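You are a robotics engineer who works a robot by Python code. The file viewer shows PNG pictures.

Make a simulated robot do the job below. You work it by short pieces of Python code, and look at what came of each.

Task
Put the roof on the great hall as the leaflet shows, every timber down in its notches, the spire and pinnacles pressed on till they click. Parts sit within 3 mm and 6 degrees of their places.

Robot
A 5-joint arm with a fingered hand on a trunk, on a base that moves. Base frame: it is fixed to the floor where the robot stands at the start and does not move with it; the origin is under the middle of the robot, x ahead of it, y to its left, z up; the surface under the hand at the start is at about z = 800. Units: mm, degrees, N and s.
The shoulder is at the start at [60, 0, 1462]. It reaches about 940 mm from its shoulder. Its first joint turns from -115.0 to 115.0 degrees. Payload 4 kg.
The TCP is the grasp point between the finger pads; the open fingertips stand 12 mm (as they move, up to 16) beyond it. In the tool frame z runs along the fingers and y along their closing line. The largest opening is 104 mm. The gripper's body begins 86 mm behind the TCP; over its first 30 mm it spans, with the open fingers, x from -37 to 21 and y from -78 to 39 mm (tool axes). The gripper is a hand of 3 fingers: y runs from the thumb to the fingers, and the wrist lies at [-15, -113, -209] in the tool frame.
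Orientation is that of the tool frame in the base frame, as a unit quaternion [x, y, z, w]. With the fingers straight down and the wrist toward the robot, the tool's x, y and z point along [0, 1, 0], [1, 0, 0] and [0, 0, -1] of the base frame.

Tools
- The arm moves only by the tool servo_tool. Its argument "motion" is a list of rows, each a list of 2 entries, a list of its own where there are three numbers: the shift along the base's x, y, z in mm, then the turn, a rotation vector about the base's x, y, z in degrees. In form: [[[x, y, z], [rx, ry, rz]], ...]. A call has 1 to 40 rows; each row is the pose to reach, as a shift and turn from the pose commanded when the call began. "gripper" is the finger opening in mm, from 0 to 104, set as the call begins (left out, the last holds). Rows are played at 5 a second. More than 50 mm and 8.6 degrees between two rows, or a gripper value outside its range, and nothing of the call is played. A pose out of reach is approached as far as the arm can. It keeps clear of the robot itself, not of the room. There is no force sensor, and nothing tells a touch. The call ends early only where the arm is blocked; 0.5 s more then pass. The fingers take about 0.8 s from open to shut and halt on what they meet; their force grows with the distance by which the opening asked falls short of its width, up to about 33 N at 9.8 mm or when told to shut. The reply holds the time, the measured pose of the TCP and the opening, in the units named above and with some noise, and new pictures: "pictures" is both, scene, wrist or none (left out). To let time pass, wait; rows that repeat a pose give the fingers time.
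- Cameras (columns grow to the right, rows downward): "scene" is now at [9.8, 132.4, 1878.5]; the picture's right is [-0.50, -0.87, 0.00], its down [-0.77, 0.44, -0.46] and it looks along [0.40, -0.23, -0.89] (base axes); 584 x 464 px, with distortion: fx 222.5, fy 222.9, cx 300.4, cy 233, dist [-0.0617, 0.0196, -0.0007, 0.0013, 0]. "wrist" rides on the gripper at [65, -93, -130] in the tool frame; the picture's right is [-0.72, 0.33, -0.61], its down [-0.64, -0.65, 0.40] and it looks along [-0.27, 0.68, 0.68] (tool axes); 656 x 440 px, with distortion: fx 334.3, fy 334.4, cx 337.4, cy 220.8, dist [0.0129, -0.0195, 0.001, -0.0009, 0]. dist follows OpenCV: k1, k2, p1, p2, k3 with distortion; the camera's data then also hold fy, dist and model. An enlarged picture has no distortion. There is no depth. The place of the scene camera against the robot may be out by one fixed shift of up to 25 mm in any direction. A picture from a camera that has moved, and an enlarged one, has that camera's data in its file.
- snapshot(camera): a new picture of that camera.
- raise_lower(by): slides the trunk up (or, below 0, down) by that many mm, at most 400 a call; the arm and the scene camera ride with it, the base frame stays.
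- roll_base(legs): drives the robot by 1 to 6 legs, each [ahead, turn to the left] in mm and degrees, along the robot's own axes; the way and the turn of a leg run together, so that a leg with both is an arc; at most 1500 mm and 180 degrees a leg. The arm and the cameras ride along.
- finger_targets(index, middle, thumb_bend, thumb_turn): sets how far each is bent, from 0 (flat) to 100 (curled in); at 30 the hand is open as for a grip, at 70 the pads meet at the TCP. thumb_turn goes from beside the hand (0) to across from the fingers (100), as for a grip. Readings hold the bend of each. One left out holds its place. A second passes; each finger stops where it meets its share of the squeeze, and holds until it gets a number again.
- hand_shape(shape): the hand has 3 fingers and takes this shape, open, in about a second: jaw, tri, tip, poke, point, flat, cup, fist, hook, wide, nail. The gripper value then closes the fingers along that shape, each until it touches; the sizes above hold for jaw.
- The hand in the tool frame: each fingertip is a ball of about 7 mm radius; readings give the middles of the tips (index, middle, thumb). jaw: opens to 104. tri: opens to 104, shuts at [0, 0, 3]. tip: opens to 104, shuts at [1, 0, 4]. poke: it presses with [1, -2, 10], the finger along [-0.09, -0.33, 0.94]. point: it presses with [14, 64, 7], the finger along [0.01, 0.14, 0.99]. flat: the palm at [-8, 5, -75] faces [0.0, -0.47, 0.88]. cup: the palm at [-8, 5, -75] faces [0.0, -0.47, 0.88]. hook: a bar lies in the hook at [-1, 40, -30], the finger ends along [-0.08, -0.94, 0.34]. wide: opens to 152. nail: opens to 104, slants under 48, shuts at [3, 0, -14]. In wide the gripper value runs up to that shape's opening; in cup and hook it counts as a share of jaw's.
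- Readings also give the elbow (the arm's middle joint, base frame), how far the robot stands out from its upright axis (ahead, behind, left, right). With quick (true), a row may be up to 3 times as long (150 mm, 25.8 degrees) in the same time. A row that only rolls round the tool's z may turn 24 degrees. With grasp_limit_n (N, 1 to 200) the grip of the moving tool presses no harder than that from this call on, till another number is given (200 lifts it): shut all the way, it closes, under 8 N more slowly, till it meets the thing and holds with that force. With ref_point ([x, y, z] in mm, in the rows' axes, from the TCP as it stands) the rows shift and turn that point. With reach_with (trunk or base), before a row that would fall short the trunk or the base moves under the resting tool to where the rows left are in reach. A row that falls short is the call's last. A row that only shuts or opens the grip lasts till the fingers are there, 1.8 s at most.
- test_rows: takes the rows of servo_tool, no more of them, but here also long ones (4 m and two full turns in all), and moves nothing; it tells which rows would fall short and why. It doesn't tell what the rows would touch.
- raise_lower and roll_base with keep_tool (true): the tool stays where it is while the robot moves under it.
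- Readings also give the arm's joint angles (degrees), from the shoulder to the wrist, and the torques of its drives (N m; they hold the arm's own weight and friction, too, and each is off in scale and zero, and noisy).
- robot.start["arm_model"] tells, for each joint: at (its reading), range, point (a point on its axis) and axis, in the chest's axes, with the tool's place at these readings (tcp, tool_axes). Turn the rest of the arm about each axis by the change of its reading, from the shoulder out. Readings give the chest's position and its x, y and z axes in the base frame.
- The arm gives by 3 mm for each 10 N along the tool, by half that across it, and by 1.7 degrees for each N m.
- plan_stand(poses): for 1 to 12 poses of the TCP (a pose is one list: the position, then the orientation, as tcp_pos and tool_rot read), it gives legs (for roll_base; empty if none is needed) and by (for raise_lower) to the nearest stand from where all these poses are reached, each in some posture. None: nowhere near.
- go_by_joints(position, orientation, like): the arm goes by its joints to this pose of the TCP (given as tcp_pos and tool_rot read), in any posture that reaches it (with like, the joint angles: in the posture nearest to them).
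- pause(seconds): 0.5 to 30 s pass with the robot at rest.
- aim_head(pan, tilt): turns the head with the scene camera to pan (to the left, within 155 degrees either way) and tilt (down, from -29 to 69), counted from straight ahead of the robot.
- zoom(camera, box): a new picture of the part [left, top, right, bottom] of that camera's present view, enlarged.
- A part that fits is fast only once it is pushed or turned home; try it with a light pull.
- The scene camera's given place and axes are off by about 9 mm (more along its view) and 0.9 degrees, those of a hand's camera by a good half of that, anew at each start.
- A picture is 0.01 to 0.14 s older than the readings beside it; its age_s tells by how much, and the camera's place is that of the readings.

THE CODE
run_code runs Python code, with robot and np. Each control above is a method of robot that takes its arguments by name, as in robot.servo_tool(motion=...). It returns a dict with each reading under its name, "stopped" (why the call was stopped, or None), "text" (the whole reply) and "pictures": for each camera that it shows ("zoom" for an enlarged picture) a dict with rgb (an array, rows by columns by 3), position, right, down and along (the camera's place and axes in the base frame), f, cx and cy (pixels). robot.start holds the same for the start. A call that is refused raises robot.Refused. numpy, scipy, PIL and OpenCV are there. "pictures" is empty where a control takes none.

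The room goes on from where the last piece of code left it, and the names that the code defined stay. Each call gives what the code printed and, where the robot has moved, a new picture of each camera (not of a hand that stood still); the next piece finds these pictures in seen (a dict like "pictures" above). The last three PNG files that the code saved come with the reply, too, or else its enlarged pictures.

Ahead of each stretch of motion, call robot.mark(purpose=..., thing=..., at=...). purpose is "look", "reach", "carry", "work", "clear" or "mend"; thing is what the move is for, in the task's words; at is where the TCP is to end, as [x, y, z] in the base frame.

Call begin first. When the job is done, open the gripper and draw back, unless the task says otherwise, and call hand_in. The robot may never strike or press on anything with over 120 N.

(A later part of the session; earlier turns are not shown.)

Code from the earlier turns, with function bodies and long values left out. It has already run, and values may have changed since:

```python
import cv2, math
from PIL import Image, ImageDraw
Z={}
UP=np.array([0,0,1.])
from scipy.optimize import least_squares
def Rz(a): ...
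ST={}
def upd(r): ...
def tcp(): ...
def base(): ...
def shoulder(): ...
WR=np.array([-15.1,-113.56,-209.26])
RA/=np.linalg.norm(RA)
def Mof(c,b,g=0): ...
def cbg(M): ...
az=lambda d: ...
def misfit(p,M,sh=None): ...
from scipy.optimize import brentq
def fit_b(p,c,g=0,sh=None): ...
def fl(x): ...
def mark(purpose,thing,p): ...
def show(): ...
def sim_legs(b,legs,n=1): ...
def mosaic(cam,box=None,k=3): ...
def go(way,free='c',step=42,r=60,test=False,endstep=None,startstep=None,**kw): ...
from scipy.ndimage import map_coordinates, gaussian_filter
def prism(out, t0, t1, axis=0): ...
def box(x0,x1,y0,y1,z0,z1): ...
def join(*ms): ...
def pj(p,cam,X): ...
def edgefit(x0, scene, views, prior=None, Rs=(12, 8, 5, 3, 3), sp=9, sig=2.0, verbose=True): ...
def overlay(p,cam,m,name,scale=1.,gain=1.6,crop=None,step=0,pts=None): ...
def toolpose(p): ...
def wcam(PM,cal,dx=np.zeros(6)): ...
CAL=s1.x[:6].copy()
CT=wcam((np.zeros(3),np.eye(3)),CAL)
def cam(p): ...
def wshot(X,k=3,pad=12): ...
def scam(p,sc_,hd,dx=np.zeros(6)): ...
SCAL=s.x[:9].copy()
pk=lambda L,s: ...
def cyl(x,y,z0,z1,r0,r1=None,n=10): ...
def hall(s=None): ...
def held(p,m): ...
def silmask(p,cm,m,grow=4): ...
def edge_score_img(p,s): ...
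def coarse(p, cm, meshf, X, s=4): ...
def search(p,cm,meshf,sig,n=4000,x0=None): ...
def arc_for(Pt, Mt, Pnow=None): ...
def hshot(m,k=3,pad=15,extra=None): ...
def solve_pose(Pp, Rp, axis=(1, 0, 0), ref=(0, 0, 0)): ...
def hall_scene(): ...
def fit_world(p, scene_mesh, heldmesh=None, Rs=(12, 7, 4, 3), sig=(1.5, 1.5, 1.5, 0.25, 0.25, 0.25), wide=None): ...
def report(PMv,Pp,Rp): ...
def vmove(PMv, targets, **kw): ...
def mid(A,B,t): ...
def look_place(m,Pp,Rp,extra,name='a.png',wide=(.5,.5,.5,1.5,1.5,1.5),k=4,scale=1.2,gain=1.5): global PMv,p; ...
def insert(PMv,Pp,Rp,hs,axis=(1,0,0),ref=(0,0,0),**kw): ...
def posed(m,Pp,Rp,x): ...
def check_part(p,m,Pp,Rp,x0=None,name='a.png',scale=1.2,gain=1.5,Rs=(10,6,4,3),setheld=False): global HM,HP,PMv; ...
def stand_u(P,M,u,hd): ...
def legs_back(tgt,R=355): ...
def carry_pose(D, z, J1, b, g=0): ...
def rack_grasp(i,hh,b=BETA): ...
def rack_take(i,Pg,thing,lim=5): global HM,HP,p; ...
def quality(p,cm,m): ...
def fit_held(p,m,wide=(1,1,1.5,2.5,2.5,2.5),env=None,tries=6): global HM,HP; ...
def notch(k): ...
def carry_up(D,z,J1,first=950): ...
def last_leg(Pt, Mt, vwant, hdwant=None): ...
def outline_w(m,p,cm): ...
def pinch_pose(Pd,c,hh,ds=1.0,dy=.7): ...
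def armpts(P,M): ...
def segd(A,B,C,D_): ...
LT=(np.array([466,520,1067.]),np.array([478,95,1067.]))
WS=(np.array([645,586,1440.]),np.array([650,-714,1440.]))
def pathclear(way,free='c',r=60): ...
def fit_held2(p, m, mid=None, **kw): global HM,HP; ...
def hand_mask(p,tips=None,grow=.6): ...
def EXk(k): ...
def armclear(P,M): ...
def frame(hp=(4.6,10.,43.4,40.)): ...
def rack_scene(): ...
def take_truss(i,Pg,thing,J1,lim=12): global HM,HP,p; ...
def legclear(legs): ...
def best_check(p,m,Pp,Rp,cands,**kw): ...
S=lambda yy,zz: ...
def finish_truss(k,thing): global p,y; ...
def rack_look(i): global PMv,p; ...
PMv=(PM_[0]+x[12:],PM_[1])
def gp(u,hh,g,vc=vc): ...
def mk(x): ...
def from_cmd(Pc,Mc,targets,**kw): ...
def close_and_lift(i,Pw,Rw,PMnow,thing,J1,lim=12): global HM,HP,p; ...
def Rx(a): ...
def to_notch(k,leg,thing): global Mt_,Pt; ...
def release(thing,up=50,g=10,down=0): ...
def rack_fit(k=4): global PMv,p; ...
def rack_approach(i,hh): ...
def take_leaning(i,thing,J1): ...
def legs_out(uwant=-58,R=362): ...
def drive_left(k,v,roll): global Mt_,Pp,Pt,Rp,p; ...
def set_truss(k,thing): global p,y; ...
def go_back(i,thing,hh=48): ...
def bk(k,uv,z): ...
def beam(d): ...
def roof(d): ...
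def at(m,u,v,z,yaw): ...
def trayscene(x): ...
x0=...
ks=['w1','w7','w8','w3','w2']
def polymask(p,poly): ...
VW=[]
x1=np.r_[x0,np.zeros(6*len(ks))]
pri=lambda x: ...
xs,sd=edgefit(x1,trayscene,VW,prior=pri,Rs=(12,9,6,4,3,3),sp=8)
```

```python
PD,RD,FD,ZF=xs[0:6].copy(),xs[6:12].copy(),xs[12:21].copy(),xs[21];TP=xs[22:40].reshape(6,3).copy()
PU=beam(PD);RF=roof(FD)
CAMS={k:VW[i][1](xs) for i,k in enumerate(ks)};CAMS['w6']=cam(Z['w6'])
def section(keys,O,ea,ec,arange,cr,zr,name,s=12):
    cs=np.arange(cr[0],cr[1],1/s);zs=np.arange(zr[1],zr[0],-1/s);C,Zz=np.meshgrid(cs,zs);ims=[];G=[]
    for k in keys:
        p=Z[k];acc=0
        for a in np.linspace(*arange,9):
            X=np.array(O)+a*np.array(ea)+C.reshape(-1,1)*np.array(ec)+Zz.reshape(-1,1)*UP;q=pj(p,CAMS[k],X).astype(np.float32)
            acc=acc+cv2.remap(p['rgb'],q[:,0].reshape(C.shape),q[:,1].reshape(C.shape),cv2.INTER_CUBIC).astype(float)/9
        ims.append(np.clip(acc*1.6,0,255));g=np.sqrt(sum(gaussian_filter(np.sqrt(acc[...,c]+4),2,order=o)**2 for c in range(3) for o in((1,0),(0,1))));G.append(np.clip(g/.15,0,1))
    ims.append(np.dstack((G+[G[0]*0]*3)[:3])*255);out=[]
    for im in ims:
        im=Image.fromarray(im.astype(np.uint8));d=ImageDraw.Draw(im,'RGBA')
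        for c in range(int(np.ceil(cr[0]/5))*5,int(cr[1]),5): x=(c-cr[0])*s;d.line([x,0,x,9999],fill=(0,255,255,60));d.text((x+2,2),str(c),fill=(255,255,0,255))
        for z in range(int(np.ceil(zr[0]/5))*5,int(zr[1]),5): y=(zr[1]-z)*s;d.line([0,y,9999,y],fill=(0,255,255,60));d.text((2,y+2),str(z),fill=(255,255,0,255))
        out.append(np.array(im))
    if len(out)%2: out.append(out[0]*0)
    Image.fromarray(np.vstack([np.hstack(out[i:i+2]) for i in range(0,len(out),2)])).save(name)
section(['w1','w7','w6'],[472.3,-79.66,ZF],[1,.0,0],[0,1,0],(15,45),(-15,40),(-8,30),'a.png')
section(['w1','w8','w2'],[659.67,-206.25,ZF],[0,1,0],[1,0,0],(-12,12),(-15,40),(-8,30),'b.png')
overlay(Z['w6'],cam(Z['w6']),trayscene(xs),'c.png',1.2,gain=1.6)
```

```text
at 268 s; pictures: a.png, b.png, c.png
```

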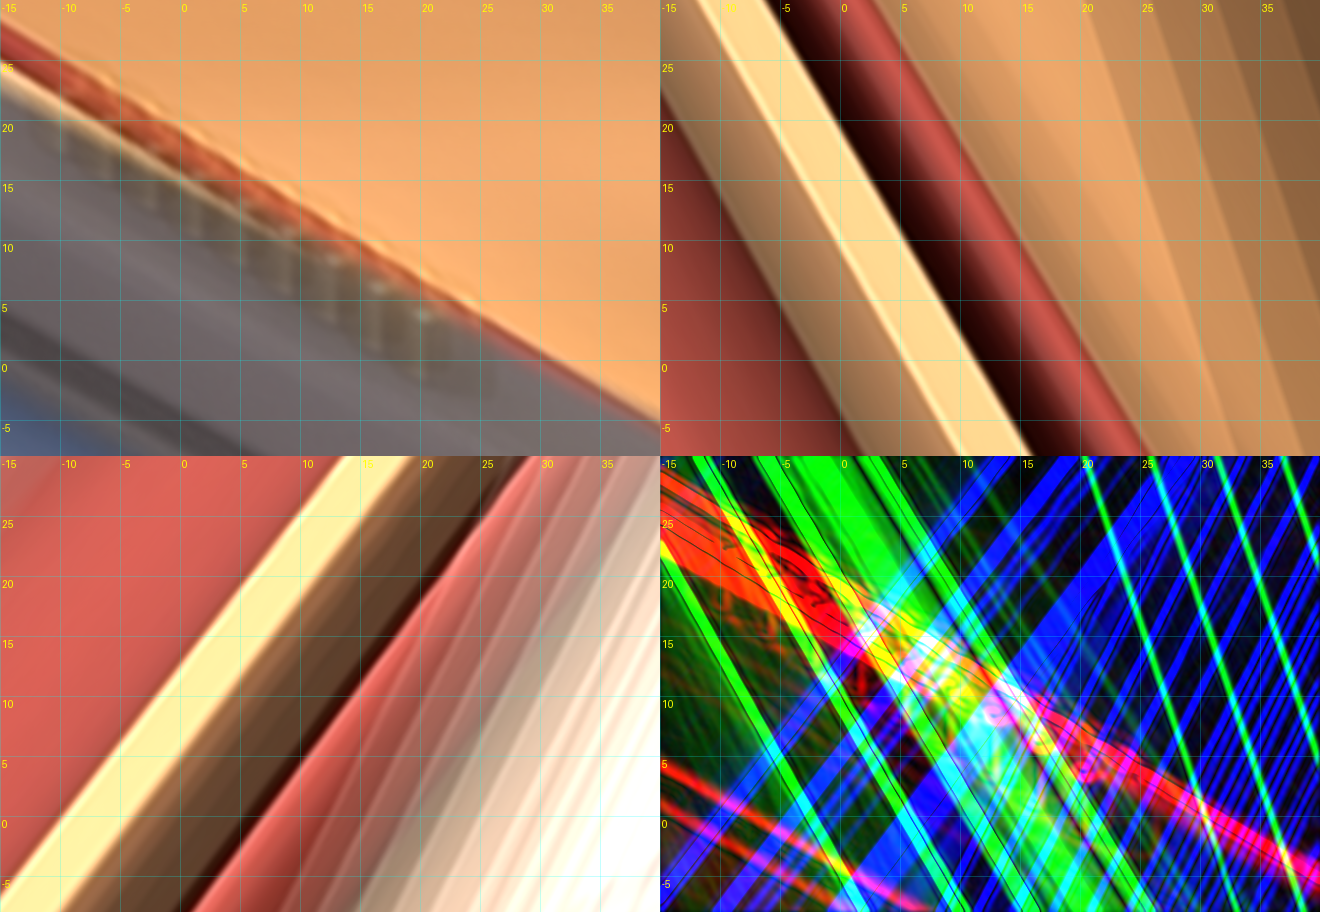

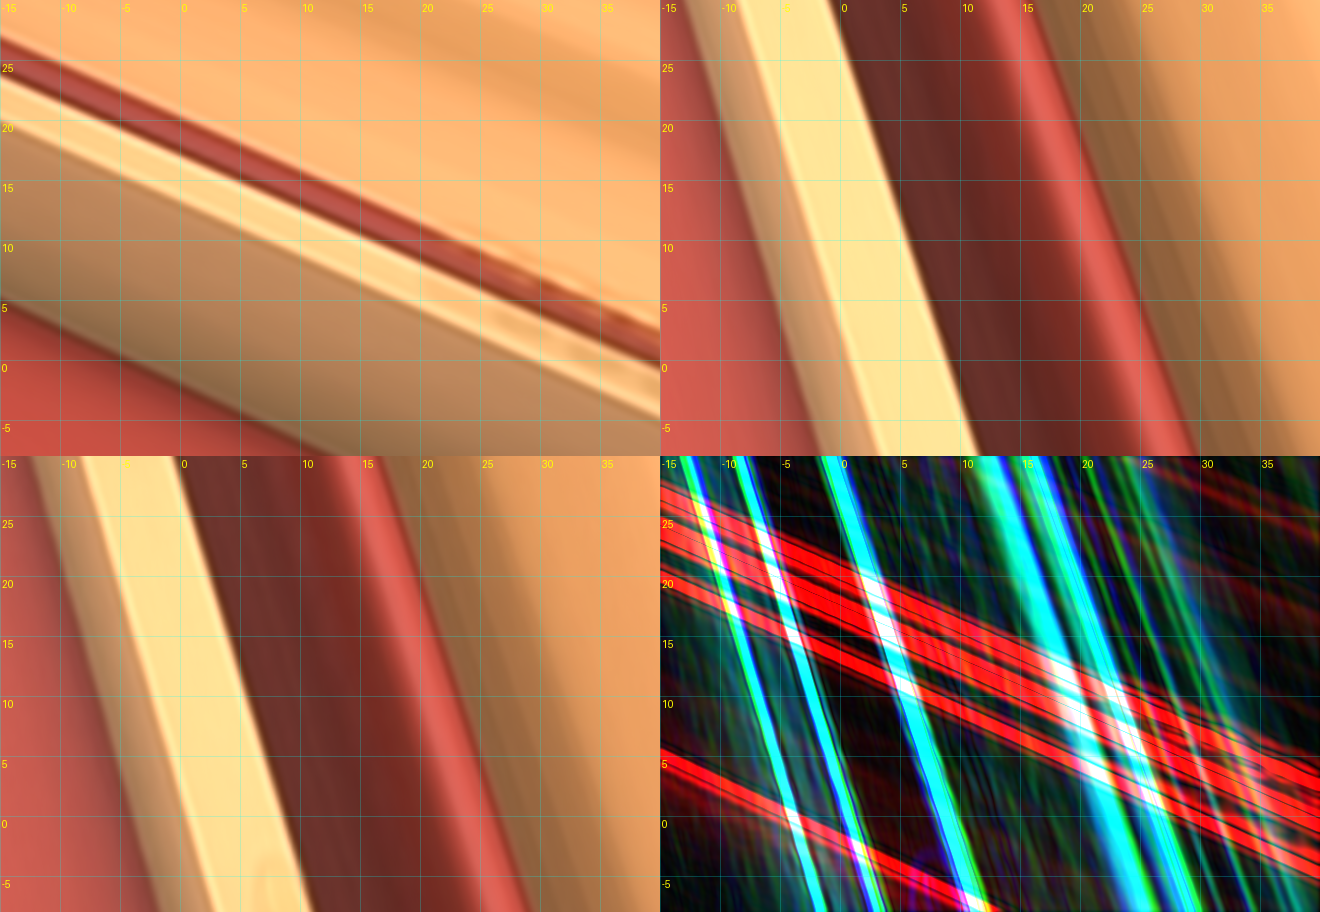

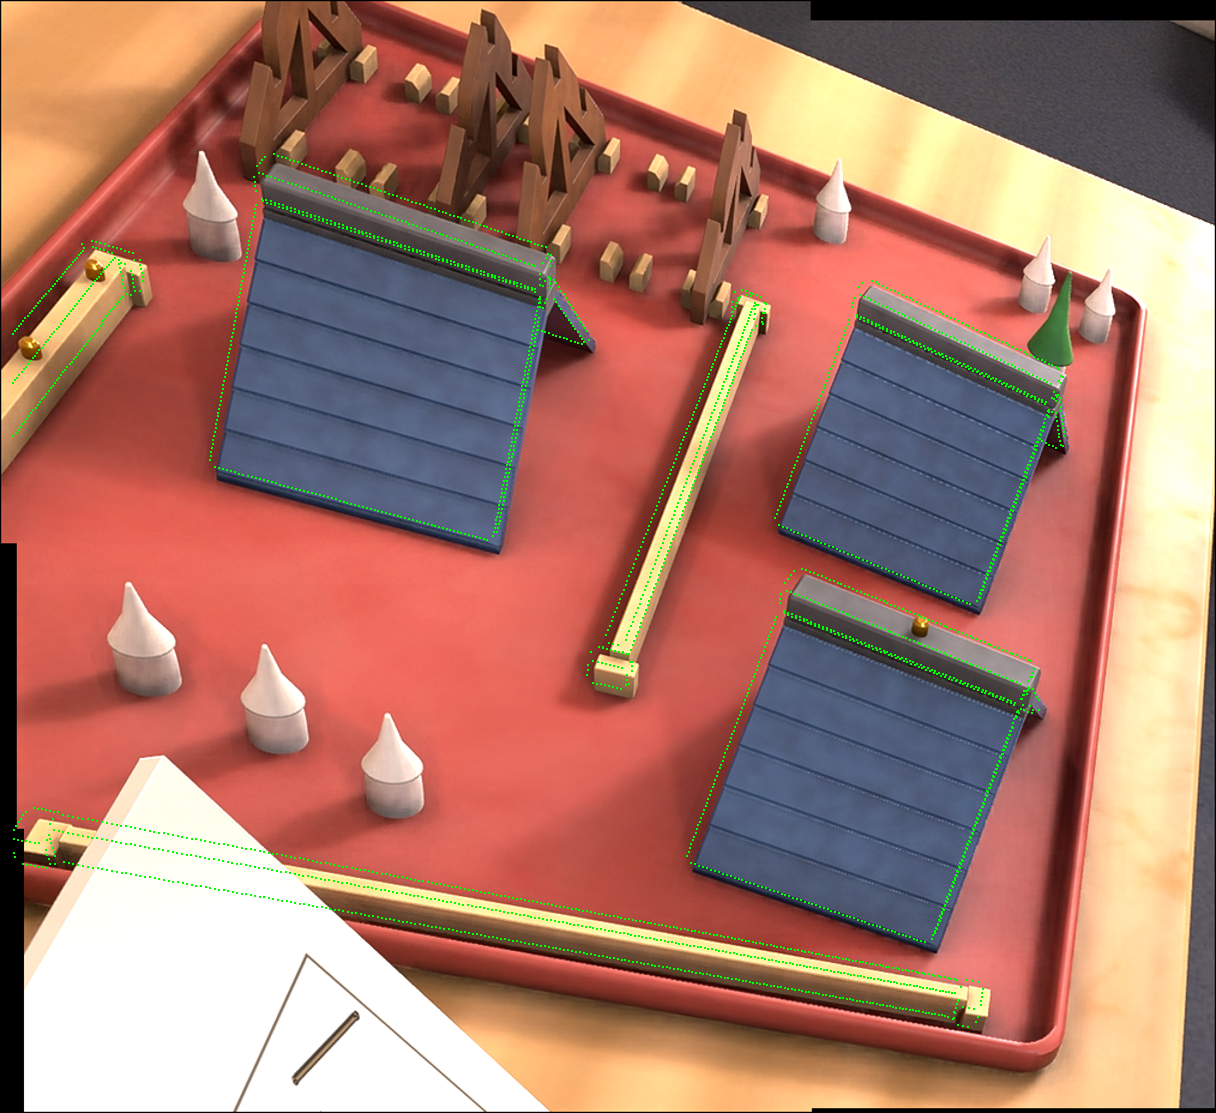

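```python
print({k:v for k,v in ST.items() if k not in ('fingertips',)})
mark('reach','first purlin',[481,-80,822])
r=upd(robot.hand_shape(shape='tip'));print(r['text'][:900])
P,M=tcp();way=[[P[0]-5,P[1]+8,1040,*cbg(M)],[640,300,1112,-90,12,2]]
print(pathclear(way,r=45));r=go(way,r=45,step=46,gripper=16);print(ST['fingertips'],ST['bend'])
p=mosaic('wrist',[230,90,656,440],2);overlay(p,CT,None,'a.png',1.5,gain=2.2,pts=np.array(ST['fingertips']))
```

```text
{'stopped': None, 't': 267.7, 'tcp_pos': [723.5, 65.3, 981.6], 'tool_rot': [0.988, -0.136, 0.068, 0.031], 'finger_gap': 9.8, 'shape': 'jaw', 'bend': [67.0, 66.0, 66.0, 100.0], 'joint angles': [67.9, 35.3, 0.0, 92.3, 0.0, 12.3, 12.7], 'joint torques': [1.13, -14.77, -0.14, -7.11, -0.03, -0.46, -0.18], 'elbow': [742.8, 498.3, 1368.6], 'trunk travel left (down, up)': [-625.0, 365.0], 'robot x, y, heading': [714.9, 746.6, -27.8], 'stands out': [362.0, 286.0, 326.0, 656.0], 'chest position': [713.1, 750.0, 1112.7], 'chest axes': [[0.8842, -0.4671, 0.0], [0.4671, 0.8842, 0.0002], [0.0, -0.0002, 1.0]], 'head pan, tilt': [-54.9, 52.1], 'arm_model': {'at': [66.98, 92.95, 0.0, 137.43, 0.0, -115.17, 2.72], 'range': [[-112.0, 112.0], [-18.0, 155.0], [0.0, 0.0], [2.0, 147.0], [0.0, 0.0], [-115.0, 115.0], [-172.0, 172.0]], 'point': [[60.0, 0.0, -99.9], [60.0, 0.1, 0.1], [99.8, -93.5, -5.2], [191.8, -310.1, -54.7], [166.9, -251.6, -155.8], [94.3, -80.6, -309.6], [119.1, -138.9, -339.5]], 'axis': [[0.0, 0.0, -1.0], [0.9203, 0.3911, 0.0], [0.0, 0.0, 0.0], [0.9203, 0.3911, 0.0], [0.0, 0.0, 0.0], [0.9203, 0.3911, 0.0], [0.3539, -0.8327, -0.4259]], 'slides': [False, False, False, False, False, False, False], 'tcp': [187.3, -256.6, -441.1], 'tool_axes': [[0.9272, 0.3721, 0.0429], [0.311, -0.8286, 0.4654], [0.2087, -0.4182, -0.884]]}, "joints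 allow a turn about the tool's z of": [0.0, 0.0], 'stopped in leg 3': "the robot was blocked (the scanner: something stands in the base's way); the commanded pose is now the measured one", 'cut short': 'leg 3', 'stopped in leg 1': "the robot was blocked (the scanner: something stands in the base's way); the commanded pose is now the measured one"}
t: 268.6
tcp_pos: [723.7, 66.1, 981.2]
tool_rot: [0.988, -0.136, 0.068, 0.03]
finger_gap: 103.1
shape: tip
bend: [31.0, 92.0, 30.0, 97.0]
fingertips: [[1.1, 56.7, 3.5], [-9.0, -2.9, -45.4], [0.0, -59.0, 1.9]]
joint angles: [67.9, 35.2, 0.0, 92.5, 0.0, 12.2, 12.7]
joint torques: [1.3, -14.9, -0.23, -7.09, -0.04, -0.47, -0.18]
elbow: [744.4, 496.2, 1368.6]
trunk travel left (down, up): [-625.0, 365.0]
robot x, y, heading: [714.9, 746.6, -27.8]
stands out: [362.0, 286.0, 326.0, 667.0]
chest position: [713.1, 750.1, 1112.7]
chest axes: [[0.8842, -0.4671, 0.0], [0.4671, 0.8842, 0.0001], [0.0, -0.0001, 1.0]]
head pan, tilt: [-54.9, 52.1]
[135  46]
t 270.0 tcp [ 639.96  299.41 1112.4 ] cbg [-98.08  11.78   2.48] misfit -0.31 gap 21.0 base [489.48 910.52 -12.3 ] sh [ 545.32  900.56 1112.7 ] J [71.1, 17.5, 0.0, 97.4, 0.0, 24.1, 18.3]
[[-0.5, 17.0, 3.8], [-8.9, -3.9, -46.7], [0.3, -19.0, 3.3]] [62.0, 93.0, 61.0, 100.0]
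at 270 s; pictures: scene, wrist, a.png
```

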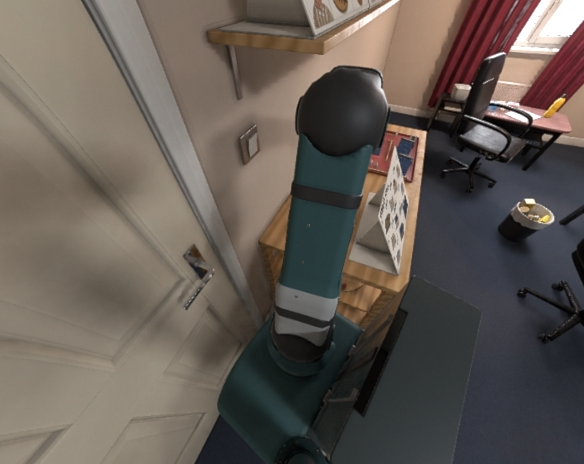

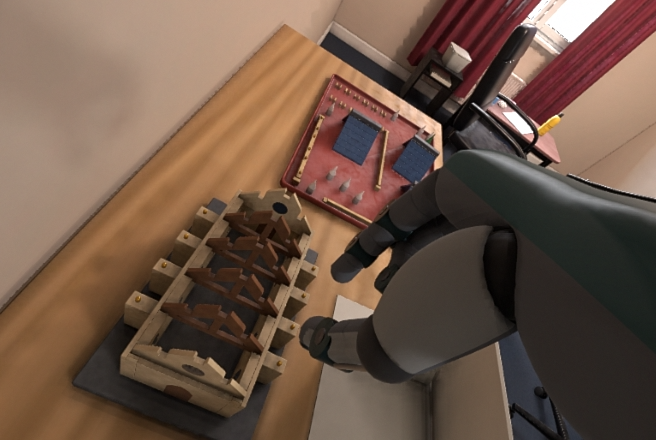

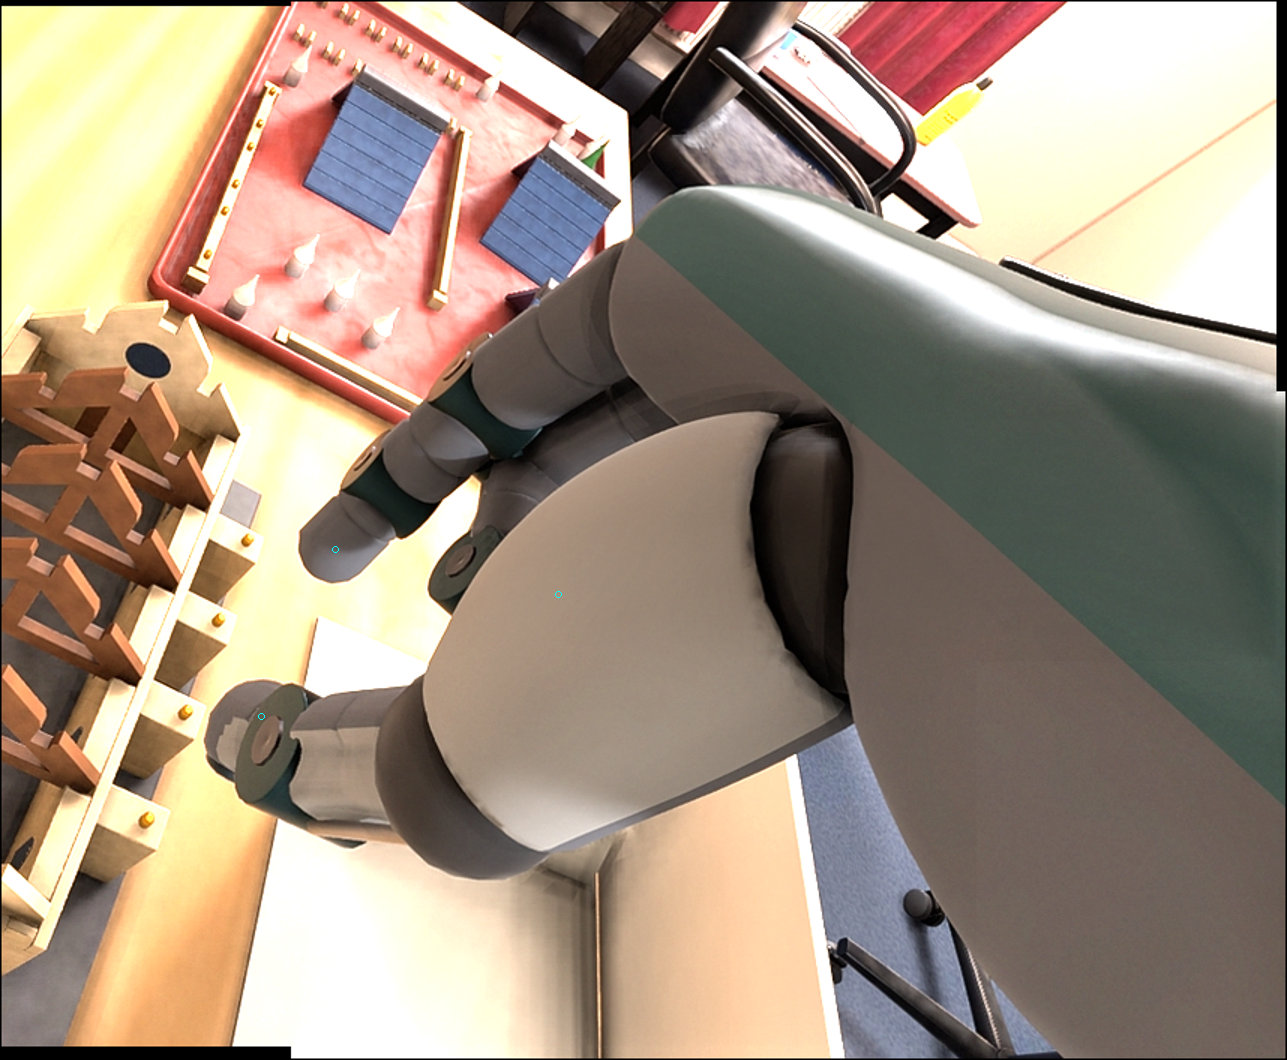

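```python
print(ST['stands out'],robot.start['stands out'],ST['finger_gap'])
s=robot.snapshot(camera='scene');print(s.get('finger_gap'),s.get('fingertips'))
p=mosaic('scene',[150,200,500,464],2);hd=base()[2];cm=scam(p,SCAL,hd);b=base()
ring=np.array([np.r_[b[:2],0]+Rz(hd)@[326*np.cos(a),326*np.sin(a),z] for a in np.radians(np.arange(0,360,10)) for z in (0,)])
sq=np.array([np.r_[b[:2],0]+Rz(hd)@[x,y,250] for x in (-286,0,286,362) for y in (-326,-286,0,286,326)])
overlay(p,cm,None,'a.png',1.6,gain=2,pts=np.r_[ring,sq])
```

```text
[322.0, 286.0, 326.0, 608.0] [286.0, 286.0, 326.0, 393.0] 21.0
None None
at 270 s; pictures: a.png
```

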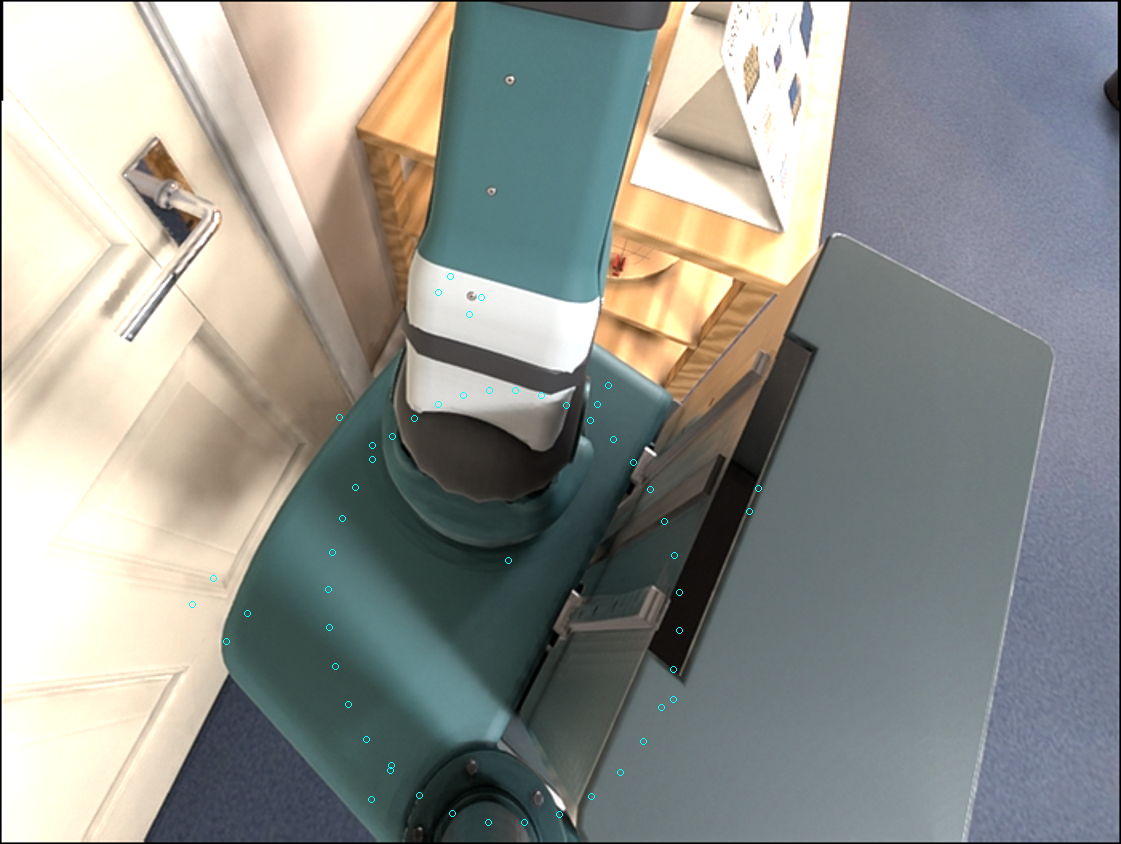

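```python
LS=(np.array([478,95,1067.]),np.array([335,95,800.]))
def armclear(P,M,sh=None):
    s,e,w=armpts(P,M) if sh is None else armpts2(P,M,sh);hb=P+M@[-8,-20,-90];cb=P+M@[68,-93,-135]
    f=lambda L:round(min(segd(s,e,*L)-57,segd(e,w,*L)-52,segd(w,hb,*L)-50,segd(hb,P+M@[0,0,-22],*L)-35,segd(cb,cb+M@[5,-14,-14],*L)-30))
    return [min(f(LT),f(LS)),f(WS)]
def armpts2(P,M,s):
    w=P+M@WR;d=np.linalg.norm(w-s);e=(w-s)/d;a=(341.5**2-356.6**2+d*d)/(2*d);up=UP-e*e[2];up/=np.linalg.norm(up)
    return s,s+e*a+up*np.sqrt(max(341.5**2-a*a,0)),w
OUT=np.array([[286*np.cos(a),286*np.sin(a)] for a in np.radians(np.arange(0,360,6))]+[[x,y] for x in(-90,0,90) for y in(-326,326)])
def baseclear(path):
    o=[]
    for q in np.atleast_2d(path):
        X=OUT@Rz(q[2])[:2,:2].T+q[:2];du=np.maximum(305-X[:,0],0);dv=np.maximum(np.maximum(X[:,1]-575,-672-X[:,1]),0)
        o.append(min(np.hypot(du,dv).min(),(855-X[:,0]).min()))
    return np.array(o)
def shof(e,z=None): return np.r_[e[:2],shoulder()[2] if z is None else z]+Rz(e[2])@[60,0,0]
TIP=np.array([0,-1,3.5])
Mg=Mof(-89.03,24.5,1.5);G1=np.r_[TP[0,:2],ZF]+Rz(TP[0,2])@[8,0,0];Pg=G1+[0,-14,8.2]-Mg@TIP
w=Pg+Mg@WR;A=np.radians(az(Mg@RA));Dh=np.sqrt(684**2-(w[2]-1112)**2);S=w[:2]-Dh*np.array([np.cos(A),np.sin(A)]);print(Pg,w,np.degrees(A),S)
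b=base()
def L(x): return [[x[0],-b[2]],[x[1],x[2]],[x[3],x[4]],[x[5],0]]
def f(x):
    S_=sim_legs(b,L(x));e=S_[-1];cl=baseclear(sim_legs(b,L(x)[:3],10))
    return np.r_[(shof(e)[:2]-S)*10,(e[2]-3)*1,np.minimum(cl[8:]-32,0)*3,(x[5]-90)*.3,(x[3]+90)*.1]
x=least_squares(f,[-190,-450,72,-70,-67,80]).x;legs=[fl(l) for l in L(x)];print(legs);print(sim_legs(b,legs),baseclear(sim_legs(b,legs,6)).round(0),legclear(legs))
print(armclear(Pg,Mg,np.r_[S,1112]),armclear(Pg+[0,0,80],Mg,np.r_[S,1112]))
```

```text
[478.89 -94.46 816.68] [376.38  22.16 997.8 ] -60.94476814274242 [ 48.86 611.69]
[[-253.514, 12.3], [-447.018, 88.318], [-80.284, -85.391], [92.121, 0.0]]
[[ 489.48  910.52  -12.3 ]
 [ 237.9   937.63    0.  ]
 [ -51.97  656.14   88.32]
 [-103.07  603.92    2.93]
 [ -11.07  608.63    2.93]] [  0.   7.  15.  22.  28.  33.  37.  61.  64.  63.  65.  58.  34.  46.  37.  76.  99. 111. 123. 108.  93.  78.  63.  49.  34.] [32 45]
[36, 459] [48, 385]
at 270 s; pictures: none, as the robot has not moved
```

```python
mark('reach','first purlin',Pg)
r=upd(robot.roll_base(legs=legs));show()
P,M=tcp();print(baseclear(base()))
b_=fit_b(Pg,-89.03,1.5);print('beta',b_,np.linalg.norm(Pg+Mof(-89.03,b_,1.5)@WR-shoulder()))
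```

```text
t 280.5 tcp [ 295.35   60.22 1111.7 ] cbg [-82.72  11.81   2.5 ] misfit -0.11 gap 15.8 base [-11.52 610.32   3.  ] sh [  46.08  615.31 1111.89] J [71.1, 17.6, 0.0, 97.3, 0.0, 24.2, 18.2]
[34.04]
beta 24.549013005817176 688.3766984955682
at 280 s; pictures: scene, wrist
```

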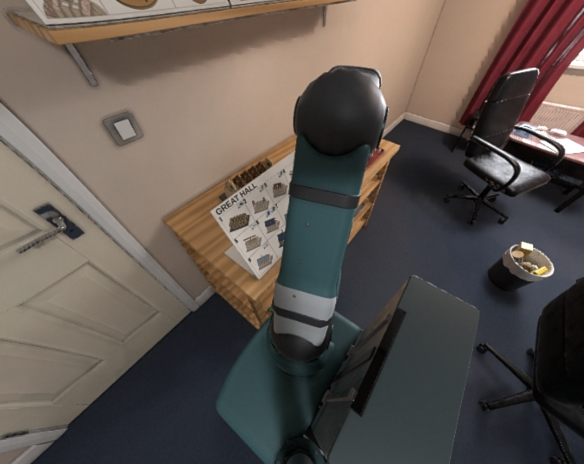

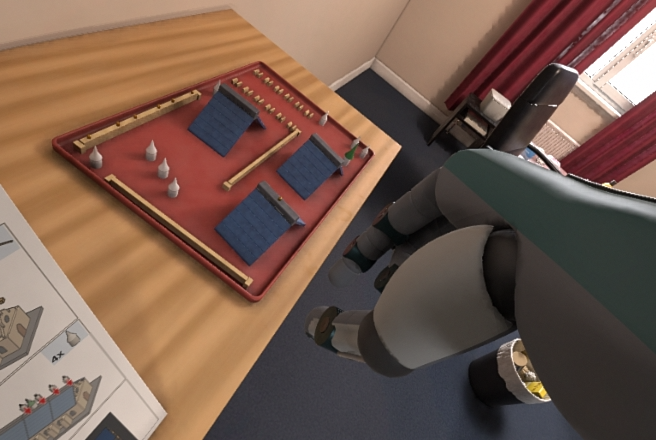

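```python
p=mosaic('wrist',[40,50,390,310],4);p['mask']=hand_mask(p);Z['w9']=p
TRAY=trayscene(xs)
PM_=toolpose(p);x,sd=edgefit(np.zeros(6),lambda x:TRAY,[(p,lambda x:wcam(PM_,CAL,x))],prior=lambda x:x/[1,1,1,.25,.25,.25],Rs=(14,8,5,3),sp=9);print(x,sd)
CAMS['w9']=wcam(PM_,CAL,x)
overlay(p,CAMS['w9'],TRAY,'a.png',1.1,gain=1.9,step=0)
p=Z['w6'];PM_=toolpose(p);x,sd=edgefit(np.zeros(6),lambda x:TRAY,[(p,lambda x:wcam(PM_,CAL,x))],prior=lambda x:x/[1,1,1,.25,.25,.25],Rs=(16,12,8,5,3),sp=9);print(x);CAMS['w6']=wcam(PM_,CAL,x)
section(['w9','w7','w6'],[472.3,-79.66,ZF],[1,.0,0],[0,1,0],(4,14),(-12,28),(-8,22),'b.png',s=16)
```

```text
fit: [(1180, 1186, 0.3)]
[ 0.71 -1.84 -1.32  0.02 -0.23 -0.08] [0.26 0.18 0.32 0.03 0.03 0.02]
fit: [(1080, 1131, 0.4)]
[ 1.45 -2.26  0.82  0.09 -0.25 -0.04]
at 280 s; pictures: a.png, b.png
```

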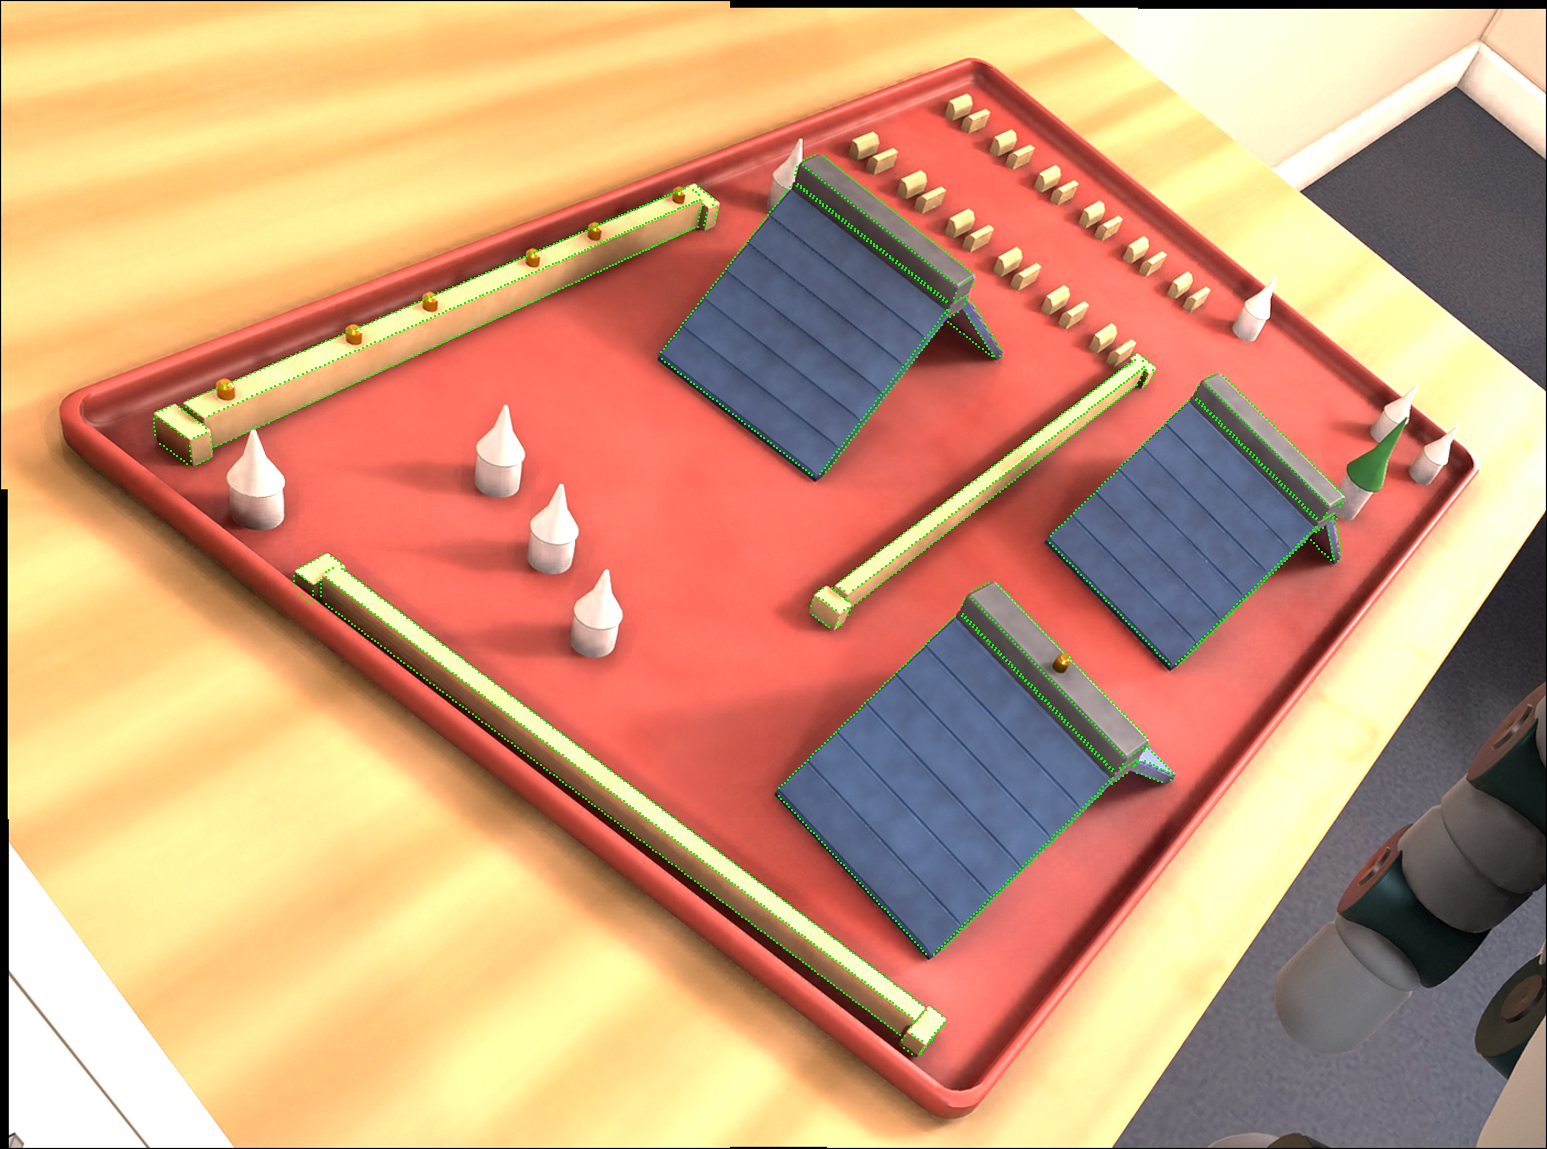

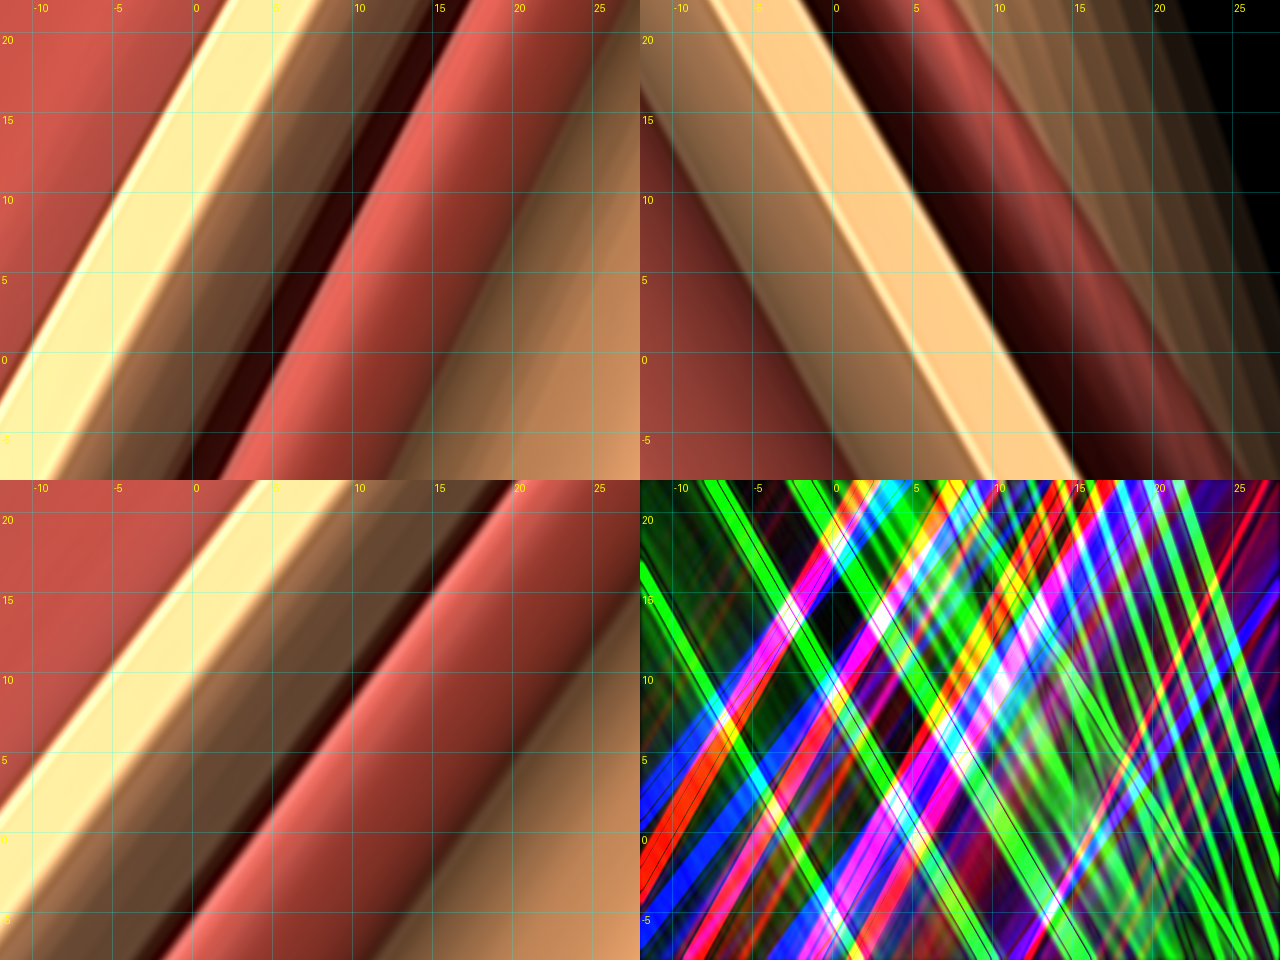

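```python
Pa=G1+[0,0,16.5]-Mg@TIP
way=[[430,-55,990,-87,21,2],[Pa[0],Pa[1],Pa[2]+60,-89,24.5,1.5],[Pa[0],Pa[1],Pa[2]+22,-89.03,24.5,1.5]]
print(pathclear(way,'b',r=50))
r=go(way,free='b',r=50,step=46,endstep=10,gripper=12)
print(ST['fingertips'])
def look_tray(scene,X,name='a.png',k=4,gain=1.7,scale=1.):
    global p,PMv
    p=wshot(X,k);PMv=fit_world(p,scene,Rs=(20,12,7,4,3));overlay(p,wcam(PMv,CAL),scene,name,scale,gain=gain,pts=np.array(ST['fingertips'])@PMv[1].T+PMv[0])
    print('tips',(np.array(ST['fingertips'])@PMv[1].T+PMv[0]).round(1).tolist(),cbg(PMv[1]))
look_tray(TRAY,np.r_[at(PU,*TP[0,:2],ZF,TP[0,2])[0],[[600,-150,850]]])
```

```text
[ 28 322]
t 282.8 tcp [478.64 -80.93 847.4 ] cbg [-89.04  24.86   1.39] misfit -0.15 gap 11.6 base [-11.52 610.32   3.  ] sh [  46.01  615.16 1111.9 ] J [63.3, 74.9, 0.0, 43.6, 0.0, 16.7, 36.7]
[[0.4, 13.2, 3.8], [-8.9, -3.9, -46.7], [-0.6, -14.0, 2.8]]
fit: [(584, 621, 0.27)]
tool corr [ 0.15 -2.3   0.81  0.65 -0.35  0.02] sd [0.11 0.04 0.08 0.04 0.05 0.03]
tips [[481.1, -96.3, 844.1], [450.9, -79.2, 885.7], [479.3, -69.1, 844.3]] [-89.03  25.2    0.68]
at 283 s; pictures: scene, wrist, a.png
```

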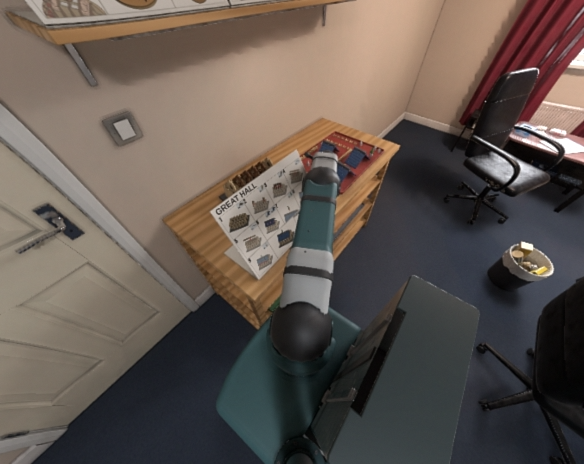

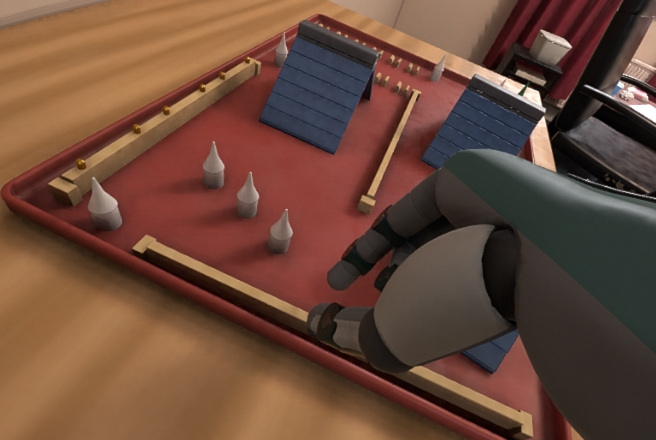

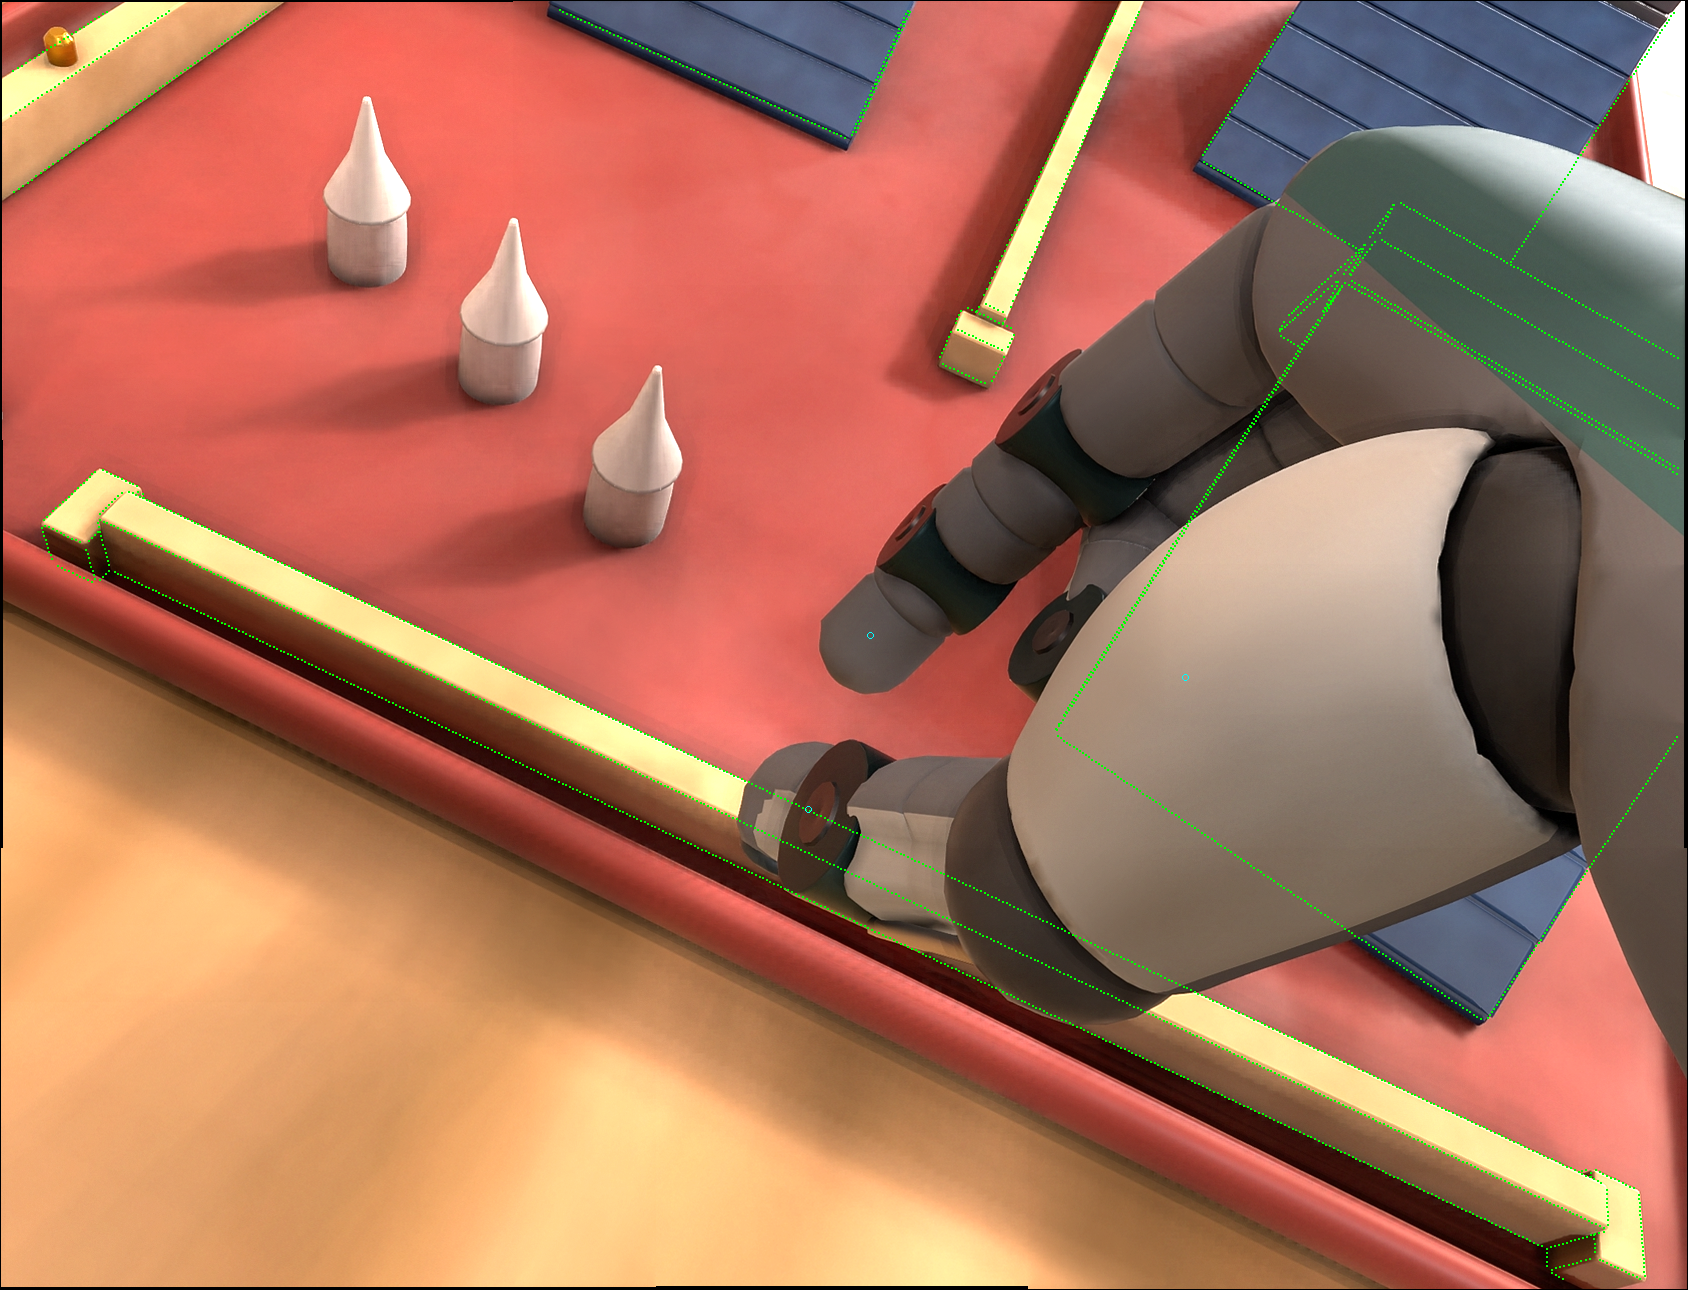

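```python
def tipmid():
    t=np.array(ST['fingertips']);return (t[0]+t[2])/2 if ST['shape']!='jaw' else ((t[0]+t[1])/2+t[2])/2
def poses_for(PMv,pts,c=None,g=None,b=None,ref=None):
    # tool poses that put the tool point ref at pts; beta (or c, if b is given) follows from the arm's plane
    ref=tipmid() if ref is None else ref;c0,b0,g0=cbg(PMv[1]);c=c0 if c is None else c;g=g0 if g is None else g;m0=misfit(*PMv)-misfit(*tcp());out=[]
    for X in pts:
        X=np.array(X,float);Mf=(lambda t:Mof(c,t,g)) if b is None else (lambda t:Mof(t,b,g));t0=b0 if b is None else c0
        t=brentq(lambda t:misfit(X-Mf(t)@ref,Mf(t))-m0,t0-25,t0+25);out.append((X-Mf(t)@ref,Mf(t)))
    return out
T1=poses_for(PMv,[G1+[0,0,h] for h in (30,22,18,16.8)],c=-89.03,g=.7);r=vmove(PMv,T1)
PM1=T1[-1];T2=poses_for(PM1,[G1+[0,d,16.8+h] for d,h in ((0,0),(0,0),(0,0),(0,0),(-2,.2),(-6,.3),(-11,.3),(-14,.3))])
mark('work','first purlin',T2[-1][0])
r=vmove(PM1,T2,gripper=0,grasp_limit_n=6);print(ST['fingertips'],ST['joint torques'])
p=wshot(np.r_[at(PU,*TP[0,:2],ZF,TP[0,2])[0],at(PU,TP[0,0],TP[0,1]-14,ZF,TP[0,2])[0],[[600,-150,850]]],4);overlay(p,wcam(T2[-1],CAL),join(TRAY,at(PU,TP[0,0],TP[0,1]-14,ZF,TP[0,2])),'a.png',.9,gain=1.7)
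```

```text
t 283.8 tcp [477.49 -77.93 828.3 ] cbg [-89.04  24.97   1.38] misfit -0.05 gap 11.6 base [-11.62 610.29   3.  ] sh [  45.66  615.68 1112.02] J [63.2, 76.6, 0.0, 43.6, 0.0, 14.9, 36.8]
t 286.0 tcp [479.11 -90.87 827.  ] cbg [-89.2   24.78   1.6 ] misfit -0.19 gap 0.1 base [-11.52 610.32   3.  ] sh [  45.78  615.62 1112.01] J [63.6, 80.7, 0.0, 35.5, 0.0, 19.0, 36.5]
[[2.5, 3.9, 4.1], [-9.4, -3.0, -56.9], [-0.2, -7.9, 3.4]] [1.76, -17.55, -0.12, -5.98, -0.02, -0.22, -0.27]
at 286 s; pictures: scene, wrist, a.png
```

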